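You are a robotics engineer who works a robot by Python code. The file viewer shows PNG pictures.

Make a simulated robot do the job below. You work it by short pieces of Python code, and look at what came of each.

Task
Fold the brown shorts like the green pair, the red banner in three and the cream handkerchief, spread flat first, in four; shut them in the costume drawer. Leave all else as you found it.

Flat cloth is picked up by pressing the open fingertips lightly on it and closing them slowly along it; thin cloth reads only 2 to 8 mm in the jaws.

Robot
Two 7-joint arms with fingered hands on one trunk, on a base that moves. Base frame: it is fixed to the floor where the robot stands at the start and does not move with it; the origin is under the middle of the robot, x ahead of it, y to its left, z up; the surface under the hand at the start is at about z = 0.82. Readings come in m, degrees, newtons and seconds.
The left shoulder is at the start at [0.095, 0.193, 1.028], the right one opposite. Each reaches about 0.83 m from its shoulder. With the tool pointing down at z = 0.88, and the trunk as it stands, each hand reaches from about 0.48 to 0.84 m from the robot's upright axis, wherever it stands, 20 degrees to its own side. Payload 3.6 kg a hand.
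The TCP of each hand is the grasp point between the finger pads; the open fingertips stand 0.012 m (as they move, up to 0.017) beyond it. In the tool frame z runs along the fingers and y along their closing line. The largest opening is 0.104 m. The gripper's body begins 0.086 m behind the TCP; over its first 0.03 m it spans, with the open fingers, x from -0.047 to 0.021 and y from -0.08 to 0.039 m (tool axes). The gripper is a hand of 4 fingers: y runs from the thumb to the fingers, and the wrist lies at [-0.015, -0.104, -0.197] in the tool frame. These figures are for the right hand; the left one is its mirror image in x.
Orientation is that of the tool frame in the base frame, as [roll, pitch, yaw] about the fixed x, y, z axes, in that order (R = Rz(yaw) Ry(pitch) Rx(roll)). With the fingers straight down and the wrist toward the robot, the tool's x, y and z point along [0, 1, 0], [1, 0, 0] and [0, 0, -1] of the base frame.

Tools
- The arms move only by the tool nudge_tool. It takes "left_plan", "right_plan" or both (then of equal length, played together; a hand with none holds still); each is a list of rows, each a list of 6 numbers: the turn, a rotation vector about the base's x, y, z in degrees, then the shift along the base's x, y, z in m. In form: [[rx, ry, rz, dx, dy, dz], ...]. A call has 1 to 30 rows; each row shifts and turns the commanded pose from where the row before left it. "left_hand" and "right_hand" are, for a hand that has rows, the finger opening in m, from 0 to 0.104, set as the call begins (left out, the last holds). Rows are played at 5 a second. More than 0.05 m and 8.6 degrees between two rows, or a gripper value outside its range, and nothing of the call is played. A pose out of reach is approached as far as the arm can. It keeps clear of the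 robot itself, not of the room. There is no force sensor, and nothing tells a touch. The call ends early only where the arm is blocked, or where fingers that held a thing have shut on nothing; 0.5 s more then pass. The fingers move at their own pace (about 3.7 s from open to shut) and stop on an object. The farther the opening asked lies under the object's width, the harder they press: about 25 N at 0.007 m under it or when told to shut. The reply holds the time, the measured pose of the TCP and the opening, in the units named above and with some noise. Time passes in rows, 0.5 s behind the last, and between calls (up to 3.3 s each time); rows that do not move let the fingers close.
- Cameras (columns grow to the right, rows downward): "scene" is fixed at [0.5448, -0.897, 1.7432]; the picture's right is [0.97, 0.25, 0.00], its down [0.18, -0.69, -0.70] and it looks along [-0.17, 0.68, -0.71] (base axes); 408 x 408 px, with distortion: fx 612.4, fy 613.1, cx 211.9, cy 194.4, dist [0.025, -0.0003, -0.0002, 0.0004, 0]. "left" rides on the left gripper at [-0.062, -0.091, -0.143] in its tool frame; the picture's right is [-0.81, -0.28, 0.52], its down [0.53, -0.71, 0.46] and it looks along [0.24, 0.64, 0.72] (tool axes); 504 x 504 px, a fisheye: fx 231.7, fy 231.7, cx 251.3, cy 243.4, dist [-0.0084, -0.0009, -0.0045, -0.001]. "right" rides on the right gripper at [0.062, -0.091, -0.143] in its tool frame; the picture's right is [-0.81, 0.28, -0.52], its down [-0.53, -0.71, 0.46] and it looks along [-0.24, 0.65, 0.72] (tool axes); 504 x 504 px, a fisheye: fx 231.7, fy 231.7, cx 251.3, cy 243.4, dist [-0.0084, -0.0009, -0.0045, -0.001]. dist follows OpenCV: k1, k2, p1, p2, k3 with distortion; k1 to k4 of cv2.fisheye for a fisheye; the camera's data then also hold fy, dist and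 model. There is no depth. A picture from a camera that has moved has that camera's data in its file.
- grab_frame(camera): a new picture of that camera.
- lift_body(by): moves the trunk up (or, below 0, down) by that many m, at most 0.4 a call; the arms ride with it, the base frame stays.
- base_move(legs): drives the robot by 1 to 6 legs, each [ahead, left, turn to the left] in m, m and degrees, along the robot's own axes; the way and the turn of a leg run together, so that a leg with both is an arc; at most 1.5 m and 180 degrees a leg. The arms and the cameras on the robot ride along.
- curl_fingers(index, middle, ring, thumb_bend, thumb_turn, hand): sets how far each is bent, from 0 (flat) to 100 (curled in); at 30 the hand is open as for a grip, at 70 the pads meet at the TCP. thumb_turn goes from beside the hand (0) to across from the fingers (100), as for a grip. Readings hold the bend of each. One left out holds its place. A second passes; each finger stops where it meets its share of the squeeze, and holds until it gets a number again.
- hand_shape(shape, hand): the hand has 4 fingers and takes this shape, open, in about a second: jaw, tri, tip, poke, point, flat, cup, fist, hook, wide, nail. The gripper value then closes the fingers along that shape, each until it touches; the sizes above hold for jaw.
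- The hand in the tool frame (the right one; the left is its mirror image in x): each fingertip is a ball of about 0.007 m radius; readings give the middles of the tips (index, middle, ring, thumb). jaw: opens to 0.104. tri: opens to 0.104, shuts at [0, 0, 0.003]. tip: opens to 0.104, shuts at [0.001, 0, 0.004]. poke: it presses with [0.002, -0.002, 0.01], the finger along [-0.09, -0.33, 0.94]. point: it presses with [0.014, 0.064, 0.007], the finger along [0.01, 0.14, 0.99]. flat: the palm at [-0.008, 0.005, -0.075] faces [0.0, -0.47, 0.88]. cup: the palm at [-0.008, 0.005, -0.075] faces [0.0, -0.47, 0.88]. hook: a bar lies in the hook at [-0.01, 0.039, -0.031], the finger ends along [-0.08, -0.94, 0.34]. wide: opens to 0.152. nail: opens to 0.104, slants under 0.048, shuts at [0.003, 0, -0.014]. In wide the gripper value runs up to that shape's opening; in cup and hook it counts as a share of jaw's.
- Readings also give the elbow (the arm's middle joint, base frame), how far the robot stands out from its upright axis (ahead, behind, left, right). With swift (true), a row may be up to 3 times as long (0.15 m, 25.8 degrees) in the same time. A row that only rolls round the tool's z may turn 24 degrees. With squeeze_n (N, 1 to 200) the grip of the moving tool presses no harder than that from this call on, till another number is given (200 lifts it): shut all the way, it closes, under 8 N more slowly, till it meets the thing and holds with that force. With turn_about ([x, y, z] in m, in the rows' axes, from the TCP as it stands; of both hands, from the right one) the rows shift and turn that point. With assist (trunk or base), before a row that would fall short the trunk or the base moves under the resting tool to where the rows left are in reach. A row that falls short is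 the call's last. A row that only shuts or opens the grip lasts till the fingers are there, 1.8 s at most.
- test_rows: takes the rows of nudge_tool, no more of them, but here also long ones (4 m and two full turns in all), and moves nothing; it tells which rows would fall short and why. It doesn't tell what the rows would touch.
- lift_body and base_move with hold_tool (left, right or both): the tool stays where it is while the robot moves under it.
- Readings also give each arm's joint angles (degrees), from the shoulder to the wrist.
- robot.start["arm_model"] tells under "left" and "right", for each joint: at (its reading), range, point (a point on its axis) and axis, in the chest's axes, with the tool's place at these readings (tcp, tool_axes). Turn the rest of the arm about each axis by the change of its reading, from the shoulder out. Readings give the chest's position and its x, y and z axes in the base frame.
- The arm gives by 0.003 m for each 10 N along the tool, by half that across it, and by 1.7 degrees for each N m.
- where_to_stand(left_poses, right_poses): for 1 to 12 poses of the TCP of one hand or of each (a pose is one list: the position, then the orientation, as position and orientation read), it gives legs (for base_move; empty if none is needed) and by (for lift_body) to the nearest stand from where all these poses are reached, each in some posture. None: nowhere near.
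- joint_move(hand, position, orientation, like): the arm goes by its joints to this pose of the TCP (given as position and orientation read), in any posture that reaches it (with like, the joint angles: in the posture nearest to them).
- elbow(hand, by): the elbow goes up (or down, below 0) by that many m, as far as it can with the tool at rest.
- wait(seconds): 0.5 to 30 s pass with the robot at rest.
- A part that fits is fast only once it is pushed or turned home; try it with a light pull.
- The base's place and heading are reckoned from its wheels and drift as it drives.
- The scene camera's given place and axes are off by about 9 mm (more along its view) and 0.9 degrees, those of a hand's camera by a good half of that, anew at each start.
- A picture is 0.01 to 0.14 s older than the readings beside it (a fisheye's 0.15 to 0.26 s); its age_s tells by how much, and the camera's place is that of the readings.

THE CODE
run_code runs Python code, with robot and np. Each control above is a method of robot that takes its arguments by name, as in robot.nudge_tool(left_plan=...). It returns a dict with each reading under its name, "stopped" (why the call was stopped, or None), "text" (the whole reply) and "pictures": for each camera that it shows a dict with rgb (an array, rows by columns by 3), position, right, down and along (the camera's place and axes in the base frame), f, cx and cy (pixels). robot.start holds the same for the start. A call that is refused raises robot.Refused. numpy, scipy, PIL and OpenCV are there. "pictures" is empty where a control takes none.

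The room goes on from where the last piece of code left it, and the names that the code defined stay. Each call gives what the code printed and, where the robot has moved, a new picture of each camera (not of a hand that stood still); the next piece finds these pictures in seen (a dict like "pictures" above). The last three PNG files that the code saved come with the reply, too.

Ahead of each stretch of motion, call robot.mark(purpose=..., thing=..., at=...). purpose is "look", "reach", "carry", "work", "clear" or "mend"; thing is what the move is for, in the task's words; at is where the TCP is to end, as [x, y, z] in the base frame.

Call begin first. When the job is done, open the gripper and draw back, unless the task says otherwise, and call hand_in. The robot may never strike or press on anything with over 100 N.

Request:
begin()

```text
The code runs in /workdir/runs/start0.
time_s: 0.0
left_position: [0.5075, 0.1751, 0.9864]
left_orientation: [180.0, 0.0, 90.0]
left_width: 0.1037
left_shape: jaw
left_bend: [30.0, 30.0, 30.0, 30.0, 97.0]
left_fingertips: [[-0.0059, 0.0582, 0.0033], [0.0113, 0.0589, 0.0042], [0.028, 0.0596, -0.0001], [0.0003, -0.0586, 0.0019]]
left_joint angles: [132.5, 54.2, -65.1, 121.4, 74.4, -98.1, 62.2]
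left_elbow: [0.296, 0.43, 1.062]
right_position: [0.5027, -0.3016, 0.97]
right_orientation: [180.0, 0.0, 90.0]
right_width: 0.1037
right_shape: jaw
right_bend: [30.0, 30.0, 30.0, 30.0, 97.0]
right_fingertips: [[0.0062, 0.0581, 0.0033], [-0.0105, 0.0584, 0.0044], [-0.0277, 0.0591, 0.0005], [0.0004, -0.0593, 0.0017]]
right_joint angles: [27.0, 118.7, 20.7, 118.9, 94.6, -55.4, 43.9]
right_elbow: [0.148, -0.461, 1.18]
trunk travel left (down, up): [-0.256, 0.28]
robot x, y, heading: [0.0015, 0.0034, 0.1]
stands out: [0.58, 0.29, 0.5, 0.54]
chest position: [0.0787, 0.0, 1.0402]
chest axes: [[0.8043, 0.0, -0.5942], [0.0, 1.0, 0.0], [0.5942, 0.0, 0.8043]]
at 0 s; pictures: scene, right, left
```

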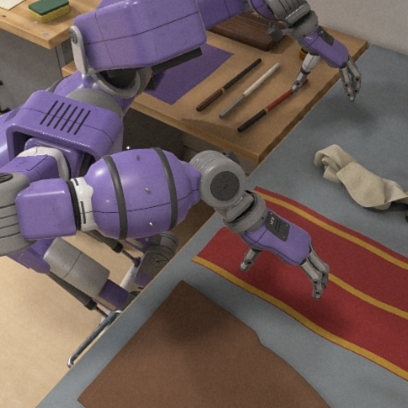

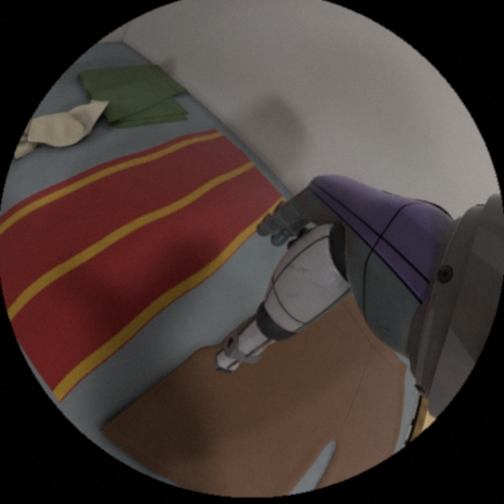

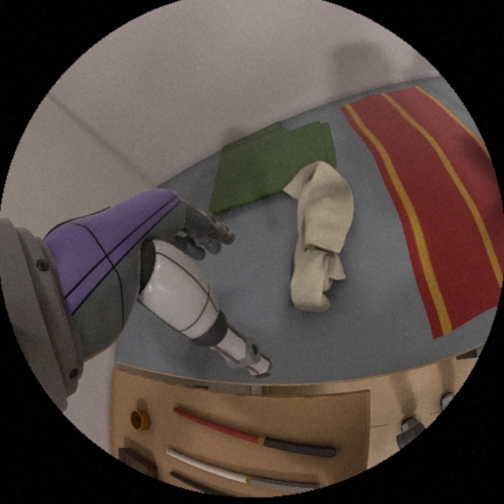

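```python
import numpy as np, cv2, os
from PIL import Image
print(robot.start.keys())
for k,v in robot.start['pictures'].items():
    print(k,{a:(b if a!='rgb' else b.shape) for a,b in v.items()})
print(robot.start['arm_model'])
print(robot.start['text'])
print(os.listdir('.'))
print([m for m in dir(robot) if not m.startswith('_')])
```

```text
dict_keys(['stopped', 'text', 'time_s', 'left_position', 'left_orientation', 'left_width', 'left_shape', 'left_bend', 'left_fingertips', 'left_joint angles', 'left_elbow', 'right_position', 'right_orientation', 'right_width', 'right_shape', 'right_bend', 'right_fingertips', 'right_joint angles', 'right_elbow', 'trunk travel left (down, up)', 'robot x, y, heading', 'stands out', 'chest position', 'chest axes', 'pictures', 'arm_model'])
scene {'position': array([ 0.5448, -0.897 ,  1.7432]), 'right': array([0.9691, 0.2468, 0.    ]), 'down': array([ 0.1758, -0.6903, -0.7018]), 'along': array([-0.1732,  0.6801, -0.7124]), 'f': 612.4, 'cx': 211.9, 'cy': 194.4, 'fy': 613.1, 'dist': array([ 0.025 , -0.0003, -0.0002,  0.0004,  0.    ]), 'model': 'radial', 'age_s': 0.023, 'rgb': (408, 408, 3)}
right {'position': array([ 0.4105, -0.2384,  1.1118]), 'right': array([ 0.2754, -0.8107,  0.5167]), 'down': array([-0.7124, -0.533 , -0.4565]), 'along': array([ 0.6455, -0.2424, -0.7243]), 'f': 231.7, 'cx': 251.3, 'cy': 243.4, 'fy': 231.7, 'dist': array([-0.0084, -0.0009, -0.0045, -0.001 ]), 'model': 'fisheye', 'age_s': 0.211, 'rgb': (504, 504, 3)}
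left {'position': array([0.4166, 0.1138, 1.1296]), 'right': array([-0.2746, -0.8105, -0.5174]), 'down': array([-0.7134,  0.5325, -0.4555]), 'along': array([ 0.6447,  0.244 , -0.7245]), 'f': 231.7, 'cx': 251.3, 'cy': 243.4, 'fy': 231.7, 'dist': array([-0.0084, -0.0009, -0.0045, -0.001 ]), 'model': 'fisheye', 'age_s': 0.217, 'rgb': (504, 504, 3)}
{'left': {'at': [132.49, 54.18, -65.13, 121.38, 74.4, -98.12, 62.2], 'range': [[-66.0, 170.0], [-23.0, 147.0], [-147.0, 147.0], [2.0, 144.0], [-164.0, 164.0], [-115.0, 115.0], [-172.0, 172.0]], 'point': [[0.02, 0.1246, 0.0], [0.02, 0.1926, 0.0], [0.0604, 0.2685, 0.037], [0.1622, 0.4301, 0.1469], [0.1765, 0.3615, 0.2135], [0.1757, 0.1901, 0.3081], [0.2284, 0.19, 0.2925]], 'axis': [[0.0, -1.0, 0.0], [-0.6755, 0.0, 0.7374], [-0.4316, -0.8108, -0.3953], [0.8643, -0.2462, -0.4387], [0.0042, 0.8755, -0.4831], [-0.252, -0.4666, -0.8478], [-0.9586, 0.0004, 0.2847]], 'slides': [False, False, False, False, False, False, False], 'tcp': [0.3769, 0.175, 0.2115], 'tool_axes': [[0.0003, 1.0, -0.0003], [0.8043, -0.0001, 0.5942], [0.5942, -0.0004, -0.8043]]}, 'right': {'at': [27.0, 118.69, 20.67, 118.86, 94.56, -55.43, 43.94], 'range': [[-66.0, 170.0], [-23.0, 147.0], [-147.0, 147.0], [2.0, 144.0], [-164.0, 164.0], [-115.0, 115.0], [-172.0, 172.0]], 'point': [[0.02, -0.1246, 0.0], [0.02, -0.1926, 0.0], [-0.0004, -0.2747, 0.04], [-0.0278, -0.4614, 0.1539], [0.042, -0.4287, 0.2122], [0.1815, -0.3167, 0.292], [0.2342, -0.3167, 0.2763]], 'axis': [[0.0, -1.0, 0.0], [-0.891, 0.0, -0.454], [-0.218, -0.8772, 0.4277], [-0.6872, 0.4491, 0.571], [0.7122, 0.5718, 0.4073], [0.1977, -0.7201, 0.6651], [0.9587, 0.0007, -0.2843]], 'slides': [False, False, False, False, False, False, False], 'tcp': [0.3827, -0.3016, 0.1955], 'tool_axes': [[-0.0007, 1.0, 0.0002], [0.804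, 0.0004, 0.5946], [0.5946, 0.0006, -0.804]]}}
time_s: 0.0
left_position: [0.5075, 0.1751, 0.9864]
left_orientation: [180.0, 0.0, 90.0]
left_width: 0.1037
left_shape: jaw
left_bend: [30.0, 30.0, 30.0, 30.0, 97.0]
left_fingertips: [[-0.0059, 0.0582, 0.0033], [0.0113, 0.0589, 0.0042], [0.028, 0.0596, -0.0001], [0.0003, -0.0586, 0.0019]]
left_joint angles: [132.5, 54.2, -65.1, 121.4, 74.4, -98.1, 62.2]
left_elbow: [0.296, 0.43, 1.062]
right_position: [0.5027, -0.3016, 0.97]
right_orientation: [180.0, 0.0, 90.0]
right_width: 0.1037
right_shape: jaw
right_bend: [30.0, 30.0, 30.0, 30.0, 97.0]
right_fingertips: [[0.0062, 0.0581, 0.0033], [-0.0105, 0.0584, 0.0044], [-0.0277, 0.0591, 0.0005], [0.0004, -0.0593, 0.0017]]
right_joint angles: [27.0, 118.7, 20.7, 118.9, 94.6, -55.4, 43.9]
right_elbow: [0.148, -0.461, 1.18]
trunk travel left (down, up): [-0.256, 0.28]
robot x, y, heading: [0.0015, 0.0034, 0.1]
stands out: [0.58, 0.29, 0.5, 0.54]
chest position: [0.0787, 0.0, 1.0402]
chest axes: [[0.8043, 0.0, -0.5942], [0.0, 1.0, 0.0], [0.5942, 0.0, 0.8043]]
['now.json', '.link', '.new', '.mark', '.shown', 'printed.txt', 'pics']
['Refused', 'start']
at 0 s; pictures: none, as the robot has not moved
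```

```python
from scipy.spatial.transform import Rotation as Rot
from PIL import ImageDraw
def proj(cam,P):
    P=np.asarray(P,float); d=P-cam['position']
    x=d@cam['right']; y=d@cam['down']; z=d@cam['along']
    k=cam['dist']
    if cam['model']=='fisheye':
        r=np.hypot(x,y); th=np.arctan2(r,z)
        td=th*(1+k[0]*th**2+k[1]*th**4+k[2]*th**6+k[3]*th**8)
        s=td/np.maximum(r,1e-9)
        u=cam['cx']+cam['f']*x*s; v=cam['cy']+cam['fy']*y*s
        bad=th>1.25
    else:
        a=x/z;b=y/z;r2=a*a+b*b
        c=1+k[0]*r2+k[1]*r2*r2+k[4]*r2**3
        u=cam['cx']+cam['f']*(a*c+2*k[2]*a*b+k[3]*(r2+2*a*a)); v=cam['cy']+cam['fy']*(b*c+k[2]*(r2+2*b*b)+2*k[3]*a*b)
        bad=z<=0
    u=np.where(bad,-1e4,u); v=np.where(bad,-1e4,v)
    return np.stack([u,v],-1)
def ray(cam,u,v):
    k=cam['dist']; a=(u-cam['cx'])/cam['f']; b=(v-cam['cy'])/cam['fy']
    if cam['model']=='fisheye':
        td=np.hypot(a,b); th=td
        for i in range(20): th=td/(1+k[0]*th**2+k[1]*th**4+k[2]*th**6+k[3]*th**8)
        d=np.array([a/td*np.sin(th),b/td*np.sin(th),np.cos(th)])
    else:
        x,y=a,b
        for i in range(10):
            r2=x*x+y*y;c=1+k[0]*r2+k[1]*r2*r2
            x=(a-2*k[2]*x*y-k[3]*(r2+2*x*x))/c;y=(b-k[2]*(r2+2*y*y)-2*k[3]*x*y)/c
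        d=np.array([x,y,1]);d/=np.linalg.norm(d)
    return d[0]*cam['right']+d[1]*cam['down']+d[2]*cam['along']
ZT=0.82
def hit(cam,u,v,z=None):
    z=ZT if z is None else z
    d=ray(cam,u,v); t=(z-cam['position'][2])/d[2]; return cam['position']+t*d
def tri(obs):
    A=np.zeros((3,3));b=np.zeros(3)
    for cam,u,v in obs:
        d=ray(cam,u,v);M=np.eye(3)-np.outer(d,d);A+=M;b+=M@cam['position']
    p=np.linalg.solve(A,b)
    return p,[float(np.linalg.norm(np.cross(p-c['position'],ray(c,u,v)))) for c,u,v in obs]
def top(cam,xr=(0.2,1.3),yr=(-0.95,0.65),res=0.0015,z=None,grid=0.1,name=None,gain=1.2,marks=None):
    z=ZT if z is None else z
    xs=np.arange(xr[1],xr[0],-res); ys=np.arange(yr[1],yr[0],-res)
    X,Y=np.meshgrid(xs,ys,indexing='ij'); P=np.stack([X,Y,np.full_like(X,z)],-1)
    uv=proj(cam,P).astype(np.float32)
    im=cv2.remap(np.ascontiguousarray(cam['rgb']),uv[...,0],uv[...,1],cv2.INTER_CUBIC)
    im=np.clip(im*gain,0,255).astype(np.uint8)
    I=Image.fromarray(im)
    if grid:
        D=ImageDraw.Draw(I,'RGBA')
        for x in np.arange(np.ceil(xr[0]/grid)*grid,xr[1],grid):
            r=(xr[1]-x)/res; D.line([(0,r),(I.width,r)],fill=(255,255,255,50)); D.text((2,r),'%.2f'%x,fill=(0,255,255,255))
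        for y in np.arange(np.ceil(yr[0]/grid)*grid,yr[1],grid):
            c=(yr[1]-y)/res; D.line([(c,0),(c,I.height)],fill=(255,255,255,50)); D.text((c+1,2),'%.2f'%y,fill=(0,255,255,255))
    if marks is not None:
        D=ImageDraw.Draw(I,'RGBA')
        for m in marks:
            r=(xr[1]-m[0])/res;c=(yr[1]-m[1])/res; D.ellipse([c-3,r-3,c+3,r+3],outline=(0,255,0,255))
    if name: I.save(name)
    return I
def big(cam,name,s=2,box=None,gain=1.2):
    im=np.clip(cam['rgb']*gain,0,255).astype(np.uint8); I=Image.fromarray(im)
    if box: I=I.crop(box)
    I=I.resize((int(I.width*s),int(I.height*s)),Image.BICUBIC); I.save(name)
S0=robot.start['pictures']
for k in S0: top(S0[k],name='t_%s.png'%k)
```

```text
at 0 s; pictures: t_scene.png, t_right.png, t_left.png
```

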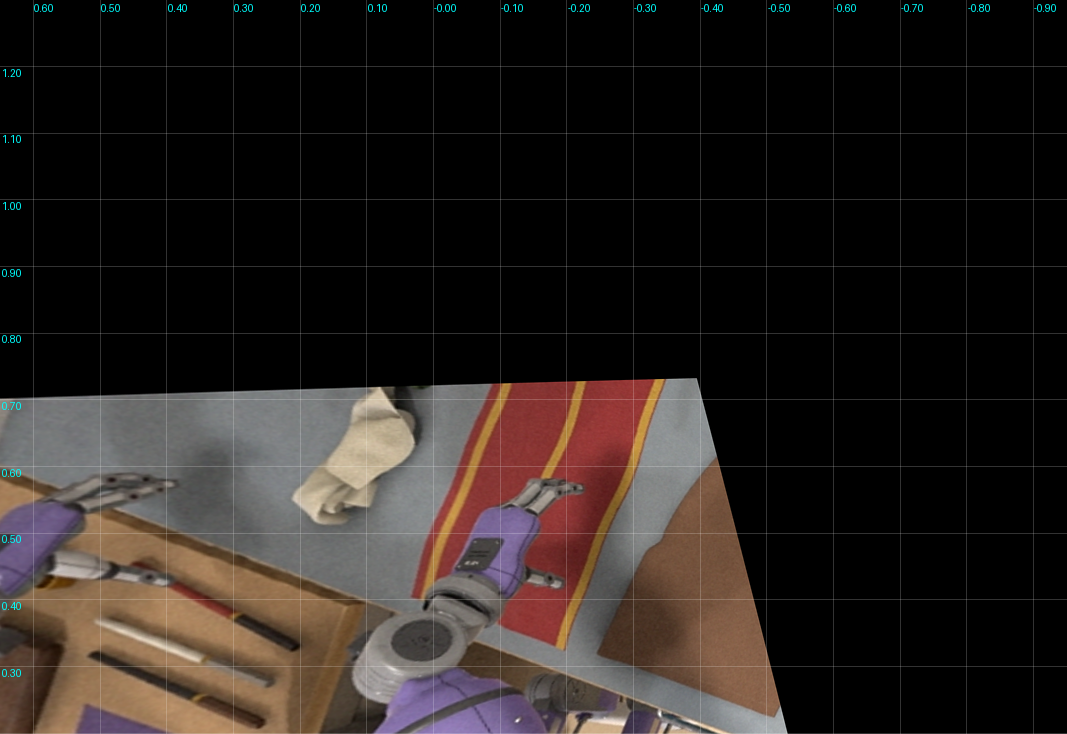

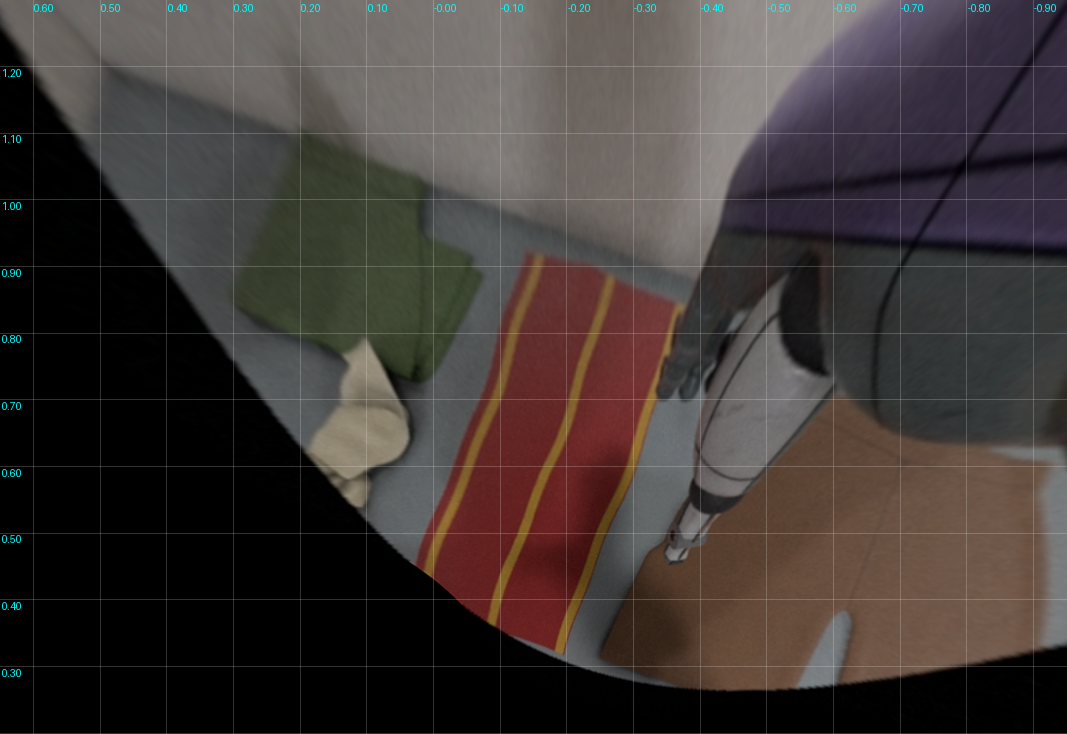

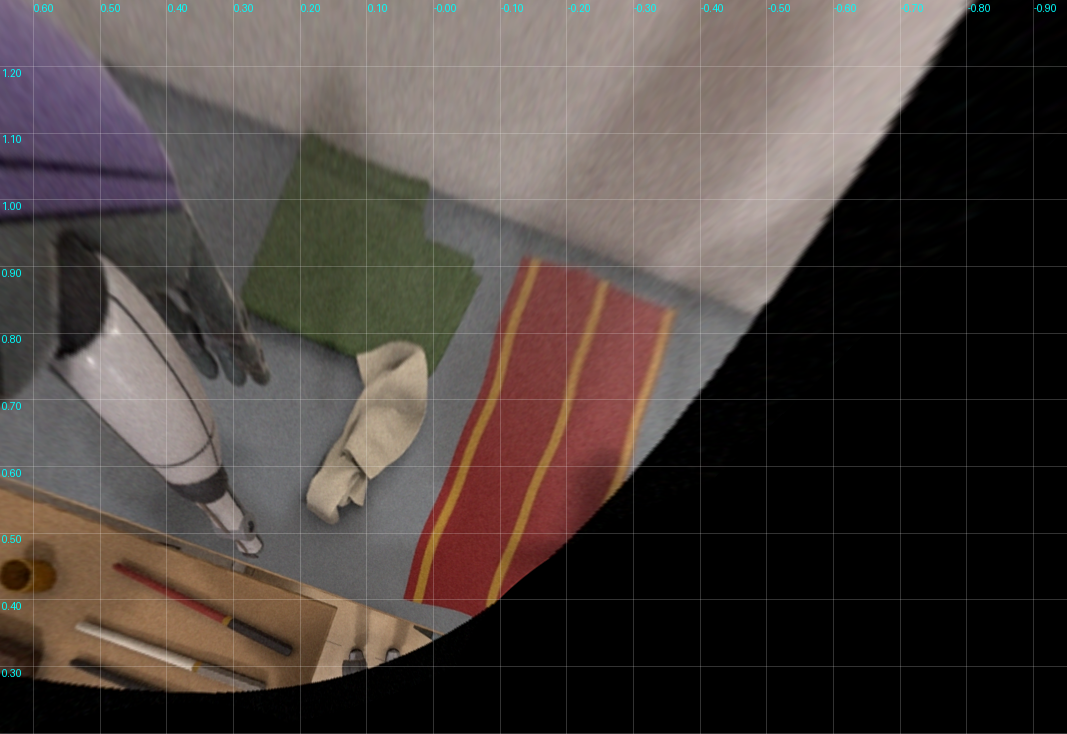

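```python
for k in S0: big(S0[k],'b_%s.png'%k,s=2.6 if k=='scene' else 2.2,gain=1.3)
```

```text
at 0 s; pictures: b_scene.png, b_right.png, b_left.png
```

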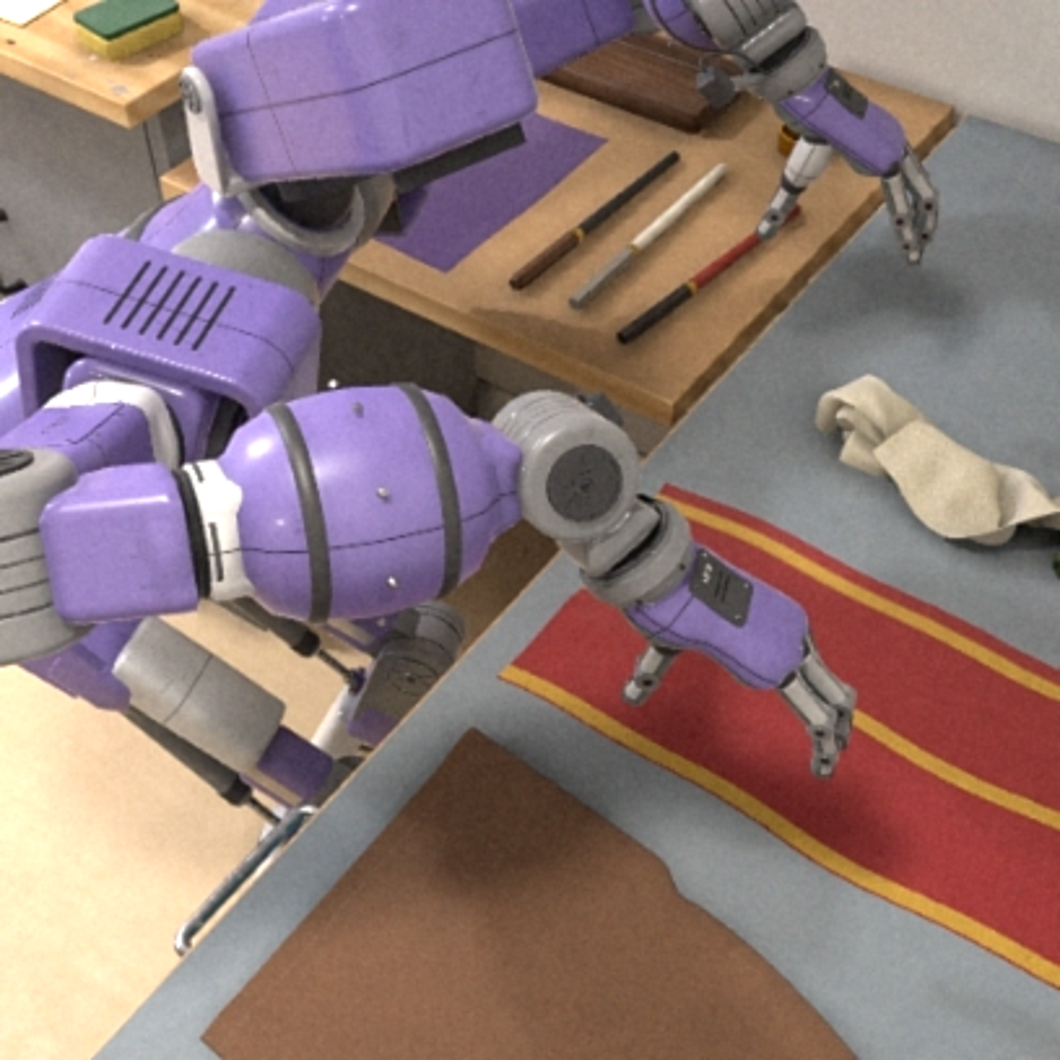

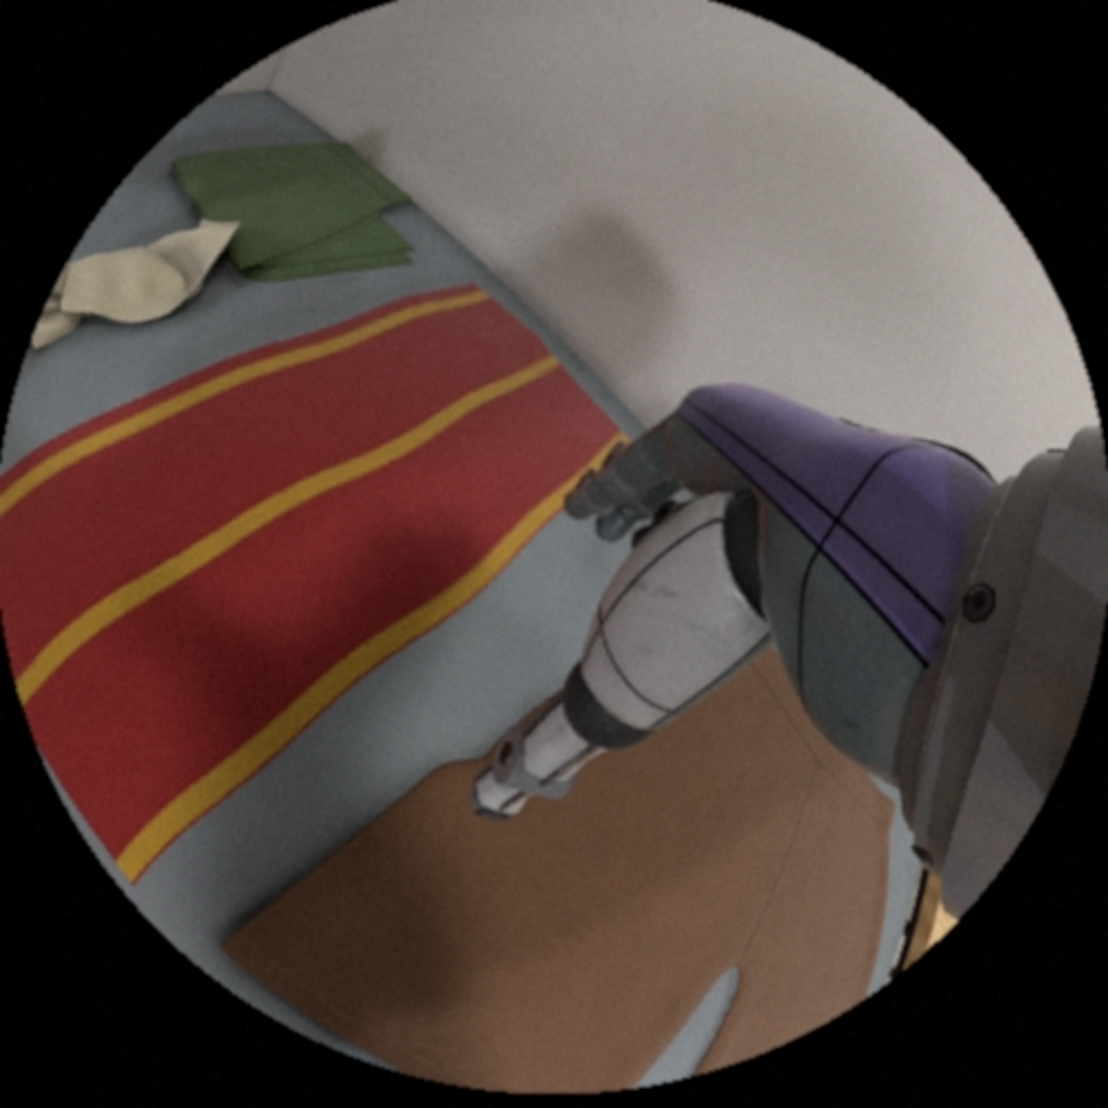

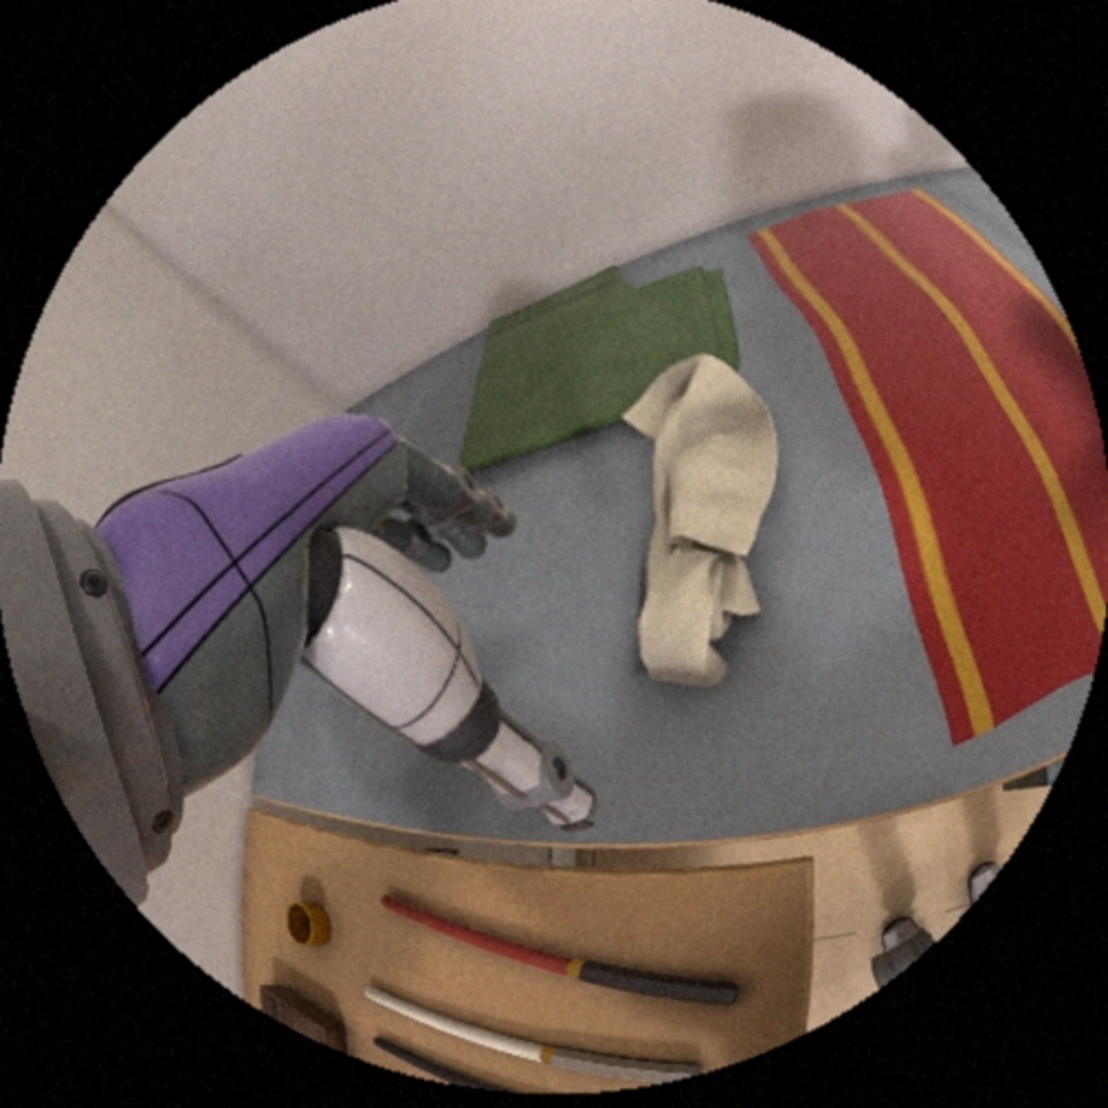

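```python
def grab(name,n=4):
    ims=[];c=None
    for i in range(n):
        r=robot.grab_frame(camera=name); c=r['pictures'][name]; ims.append(c['rgb'].astype(float))
    c=dict(c); c['rgb']=np.mean(ims,0).astype(np.float32); return c
A0={k:grab(k,6) for k in ['scene','left','right']}
for k in A0: print(k,A0[k]['position'])
# features (pixels in enlarged pictures)
def px(u,v,s): return (u+0.5)/s-0.5,(v+0.5)/s-0.5
F={'ban_nr':[('scene',498,679),('right',133,884)],
   'ban_nl':[('scene',665,484),('left',954,745)],
   'ban_fl':[('right',476,284),('left',750,237)],
   'sh_nl':[('scene',473,727),('right',222,944)],
   'gr_nl':[('right',174,159),('left',464,469)],
   'gr_fl':[('right',348,142),('left',491,321)],
   'gr_hem':[('right',412,262),('left',722,270)],
   'hk_tip':[('right',240,223),('left',623,416)],
   'corner':[('right',268,92),('left',345,410)]}
for n,o in F.items():
    print(n,tri([(S0[c],*px(u,v,2.6 if c=='scene' else 2.2)) for c,u,v in o]))
big(A0['left'],'a.png',s=6,box=(190,100,370,330),gain=1.6)
big(A0['right'],'b.png',s=6,box=(0,40,220,170),gain=1.9)
```

```text
scene [ 0.5448 -0.897   1.7432]
left [0.4166 0.1138 1.1296]
right [ 0.4105 -0.2384  1.1118]
ban_nr (array([ 0.3218231 , -0.1946197 ,  0.81696536]), [0.0033934211818010492, 0.00339391482096807])
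ban_nl (array([0.40249227, 0.04300187, 0.80929174]), [0.00045159835354129704, 0.0004551143026449929])
ban_fl (array([ 0.92673861, -0.14162034,  0.81399395]), [0.003662576093113831, 0.0036624279150098095])
sh_nl (array([ 0.32024984, -0.24924481,  0.82774939]), [0.00198519130837165, 0.0019861569944835456])
gr_nl (array([0.82799267, 0.27924883, 0.83231601]), [0.00041278183162718495, 0.0004130408666979107])
gr_fl (array([1.09394885, 0.18785726, 0.82618752]), [0.0006771705802600548, 0.0006771797199479898])
gr_hem (array([ 0.88662319, -0.07320897,  0.81902386]), [0.002567936139718095, 0.0025677003603923787])
hk_tip (array([0.80122857, 0.1138728 , 0.8023268 ]), [0.00901421240994125, 0.009014353607958133])
corner (array([1.21716122, 0.49998313, 0.81395937]), [0.0044022306906963855, 0.00440233849982442])
at 0 s; pictures: a.png, b.png
```

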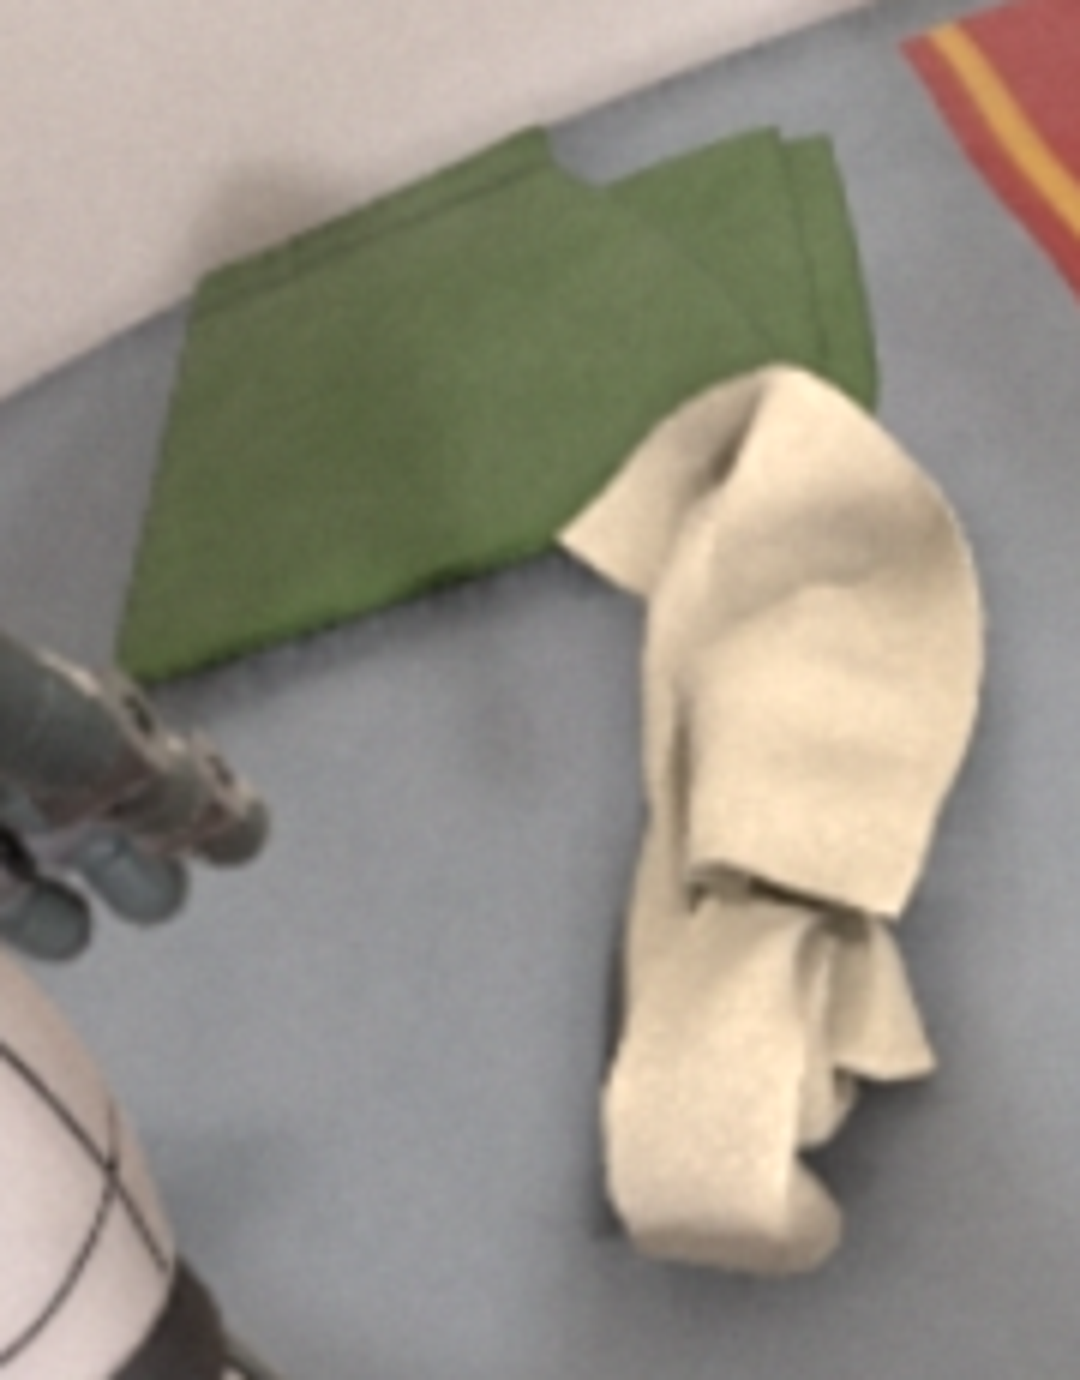

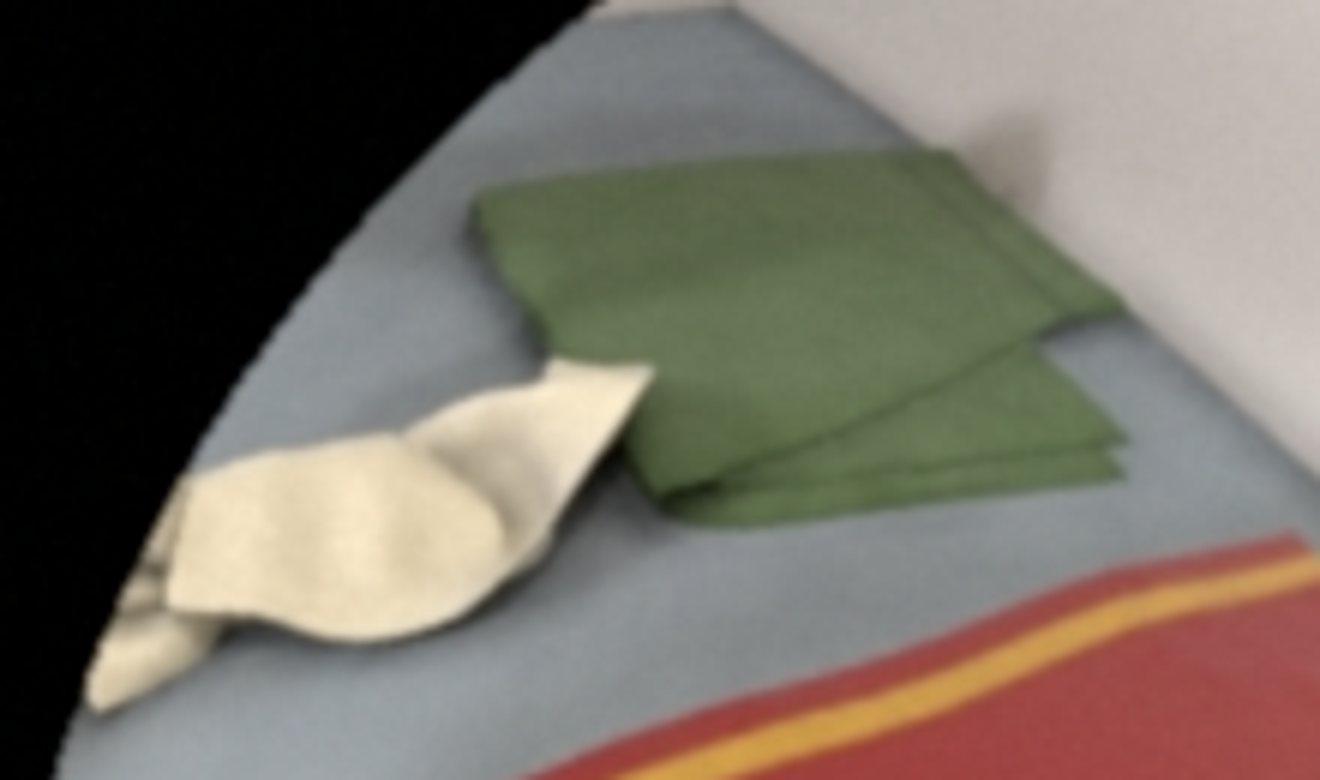

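```python
TH=np.radians(-20.0)
RT=Rot.from_euler('z',TH).as_matrix()
def T2B(p): return np.asarray(p,float)@RT.T
def B2T(p): return np.asarray(p,float)@RT
def camT(c):
    c=dict(c)
    for k in ['position','right','down','along']: c[k]=B2T(c[k])
    return c
for k in A0: top(camT(A0[k]),xr=(0.1,1.1),yr=(-0.85,0.95),res=0.0014,z=0.818,name='t_%s.png'%k,gain=1.4)
```

```text
at 0 s; pictures: t_scene.png, t_left.png, t_right.png
```

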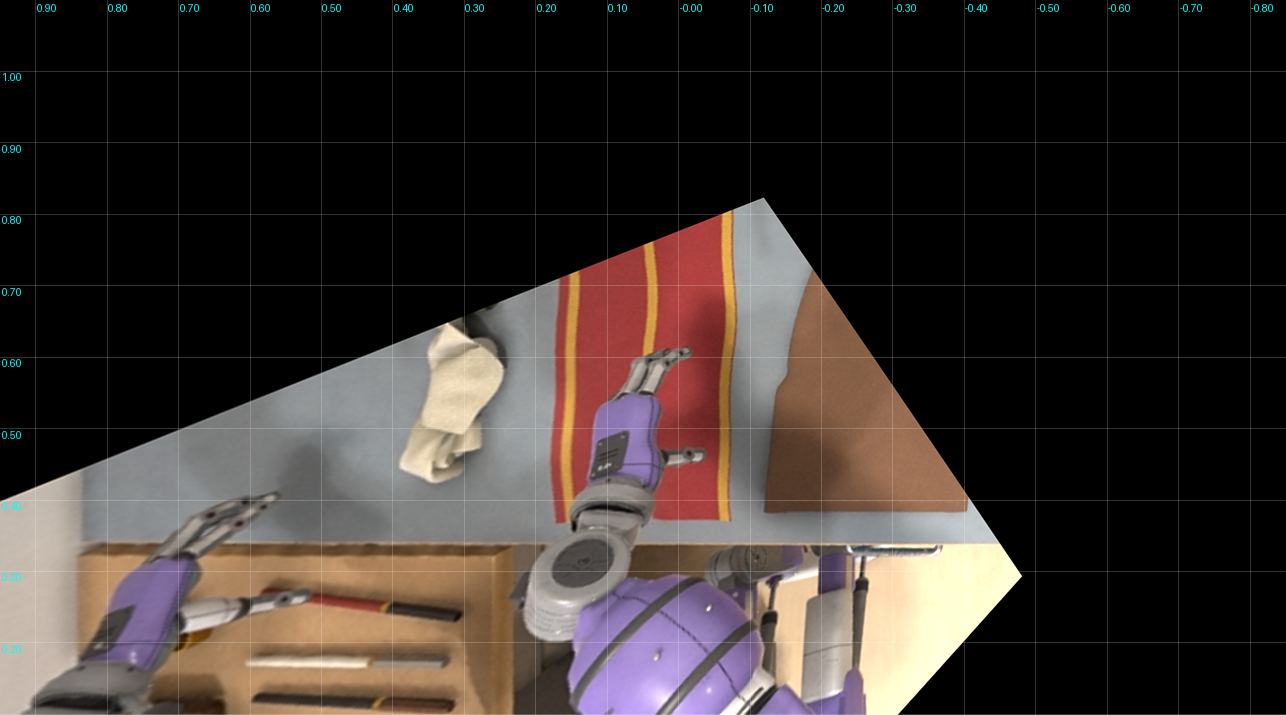

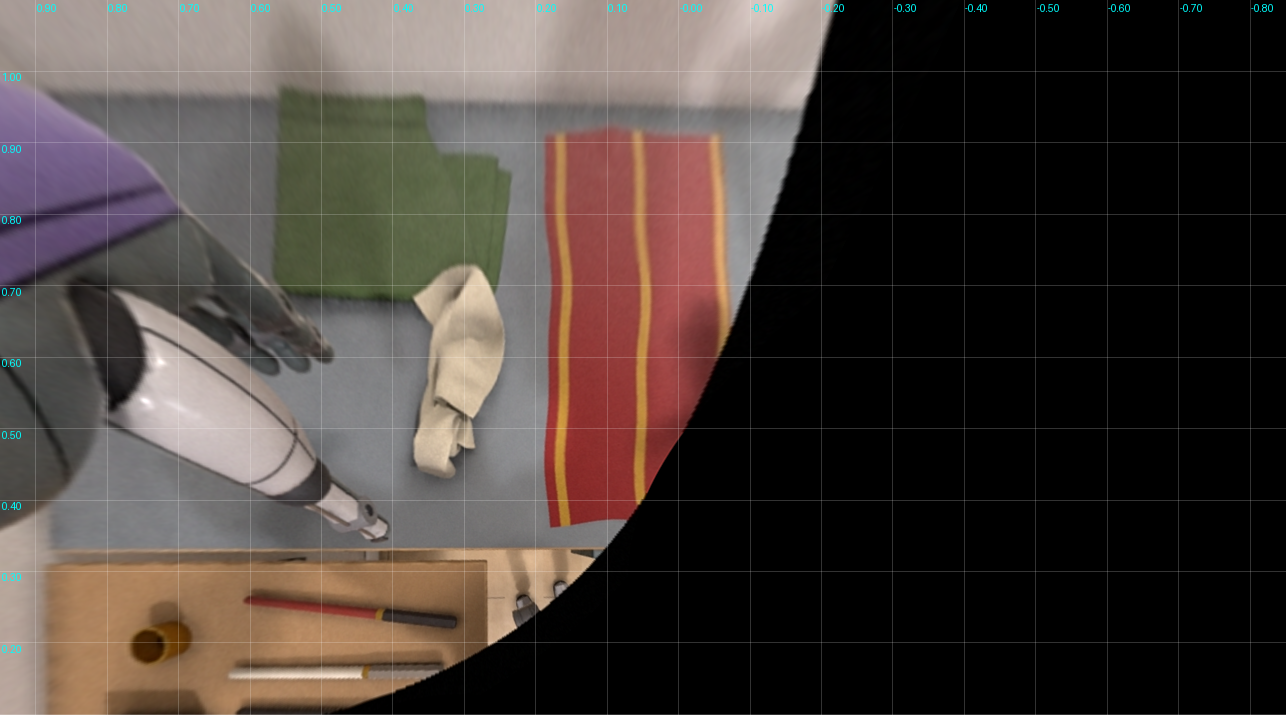

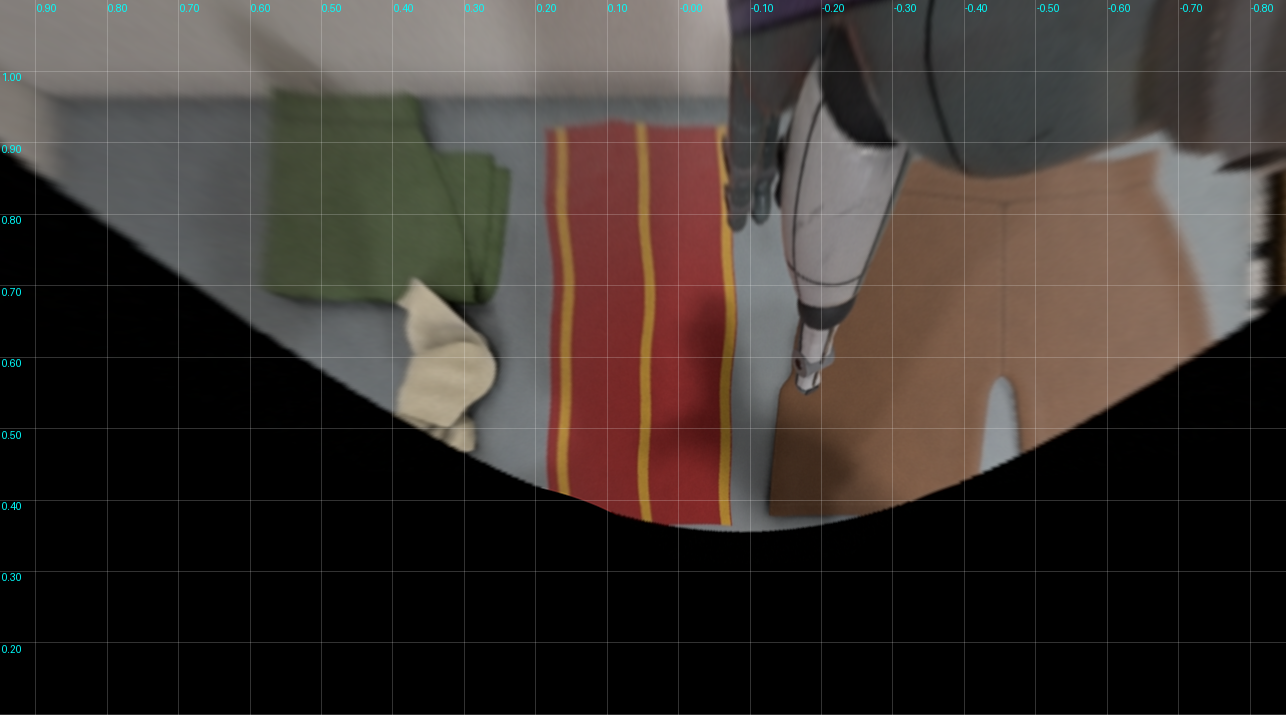

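```python
from scipy.optimize import least_squares
AM=robot.start['arm_model']
def rod(a,t):
    K=np.array([[0,-a[2],a[1]],[a[2],0,-a[0]],[-a[1],a[0],0]]); return np.eye(3)+np.sin(t)*K+(1-np.cos(t))*K@K
ARM={}
for h in AM:
    m=AM[h]; ax=np.array(m['axis']); ax/=np.linalg.norm(ax,axis=1)[:,None]
    ARM[h]=dict(at=np.radians(m['at']),rng=np.radians(m['range']),pt=np.array(m['point']),ax=ax,tcp=np.array(m['tcp']),R=Rot.from_matrix(np.array(m['tool_axes']).T).as_matrix())
def fk(h,q,full=False):
    a=ARM[h]; R=np.eye(3); t=np.zeros(3); P=[];Z=[]
    for i in range(7):
        P.append(R@a['pt'][i]+t); Z.append(R@a['ax'][i])
        Ri=rod(a['ax'][i],q[i]-a['at'][i]); t=t+R@(a['pt'][i]-Ri@a['pt'][i]); R=R@Ri
    p=R@a['tcp']+t; Rt=R@a['R']
    return (p,Rt,np.array(P),np.array(Z)) if full else (p,Rt)
def ik(h,p,R,q0,margin=np.radians(3),it=60):
    a=ARM[h]; q=q0.copy(); lo=a['rng'][:,0]+margin; hi=a['rng'][:,1]-margin
    for i in range(it):
        pp,RR,P,Z=fk(h,q,True)
        e=np.r_[p-pp,0.25*Rot.from_matrix(R@RR.T).as_rotvec()]
        n=np.linalg.norm(e)
        if n<3e-4: break
        J=np.r_[np.cross(Z,pp-P).T,0.25*Z.T]
        w=np.ones(7)
        for k in range(3):
            Jw=J*w; dq=w*(Jw.T@np.linalg.solve(Jw@Jw.T+4e-4*np.eye(6),e))
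            b=((q<=lo+1e-6)&(dq<0))|((q>=hi-1e-6)&(dq>0))
            if not b.any(): break
            w[b]=0
        dq*=min(1,0.4/max(1e-9,abs(dq).max())); q=np.clip(q+dq,lo,hi)
    return q,n
st=robot.start
C0=np.array(st['chest position']); CR0=np.array(st['chest axes']).T
for h in ['left','right']:
    p,R=fk(h,ARM[h]['at']); print(CR0@p+C0, np.round(CR0@R,2))
    p,R,P,Z=fk(h,ARM[h]['at'],True); print(np.round(P@CR0.T+C0,3))
RD=np.array([[0,1,0],[1,0,0],[0,0,-1.]])
def ori(yaw=0,fwd=0,side=0):
    # yaw: heading of tool y (thumb->fingers); fwd: fingers tilt toward tool y; side: fingers tilt to the left of heading
    return Rot.from_euler('z',yaw,degrees=True).as_matrix()@Rot.from_euler('y',-fwd,degrees=True).as_matrix()@Rot.from_euler('x',side,degrees=True).as_matrix()@RD
rng=np.random.default_rng(0)
def reach(h,p,R,C=C0,CR=CR0,tries=3):
    pc=CR.T@(np.array(p)-C); Rc=CR.T@R; best=(None,9)
    for i in range(tries):
        q0=ARM[h]['at'] if i==0 else (ARM['left' if h=='right' else 'right']['at']*0+rng.uniform(ARM[h]['rng'][:,0],ARM[h]['rng'][:,1])*0.6+0.4*ARM[h]['at'])
        q,n=ik(h,pc,Rc,q0,it=40)
        if n<best[1]: best=(q,n)
        if n<1e-3: break
    return best
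import time
t=time.time()
for yaw in [0,45,90,-45]:
    print('right yaw',yaw)
    for x in np.arange(0.9,0.25,-0.07):
        print('%.2f'%x,''.join('#' if reach('right',[x,y,0.83],ori(yaw))[1]<1e-3 else '.' for y in np.arange(0.4,-0.71,-0.1)))
print(time.time()-t)
```

```text
[0.50751397 0.175      0.98635547] [[ 0.  1. -0.]
 [ 1. -0. -0.]
 [-0.  0. -1.]]
[[0.095 0.125 1.028]
 [0.095 0.193 1.028]
 [0.149 0.268 1.034]
 [0.296 0.43  1.062]
 [0.348 0.362 1.107]
 [0.403 0.19  1.184]
 [0.436 0.19  1.14 ]]
[ 0.50267171 -0.3016      0.97004031] [[-0.  1.  0.]
 [ 1.  0.  0.]
 [ 0.  0. -1.]]
[[ 0.095 -0.125  1.028]
 [ 0.095 -0.193  1.028]
 [ 0.102 -0.275  1.073]
 [ 0.148 -0.461  1.181]
 [ 0.239 -0.429  1.186]
 [ 0.398 -0.317  1.167]
 [ 0.431 -0.317  1.123]]
right yaw 0
0.90 ............
0.83 ............
0.76 ....#.##....
0.69 ...##.####..
0.62 ..#.#######.
0.55 ..##.######.
0.48 ..#.########
0.41 ....#...####
0.34 ........####
0.27 .........###
right yaw 45
0.90 ............
0.83 ............
0.76 .....#......
0.69 ...#####....
0.62 ..##.####...
0.55 ..#.######..
0.48 ..#########.
0.41 .##.#.#####.
0.34 ...#...####.
0.27 ........####
right yaw 90
0.90 ............
0.83 ............
0.76 ............
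0.69 ............
0.62 ...##.##....
0.55 ..##.####...
0.48 .#########..
0.41 ..#.######..
0.34 .#.########.
0.27 .#.#...####.
right yaw -45
0.90 ............
0.83 ............
0.76 .....#.##...
0.69 ....##.###..
0.62 .....######.
0.55 ...#.#######
0.48 ......######
0.41 .....#..####
0.34 .........###
0.27 .........###
8.950037002563477
at 0 s; pictures: none, as the robot has not moved
```

```python
big(A0['right'],'a.png',s=6,box=(340,330,490,480),gain=1.5)
top(camT(A0['scene']),xr=(-1.2,0.5),yr=(-0.9,1.2),res=0.002,z=0.0,name='b.png',gain=1.0)
big(A0['scene'],'c.png',s=6,box=(20,200,200,400),gain=1.1)
```

```text
at 0 s; pictures: a.png, b.png, c.png
```

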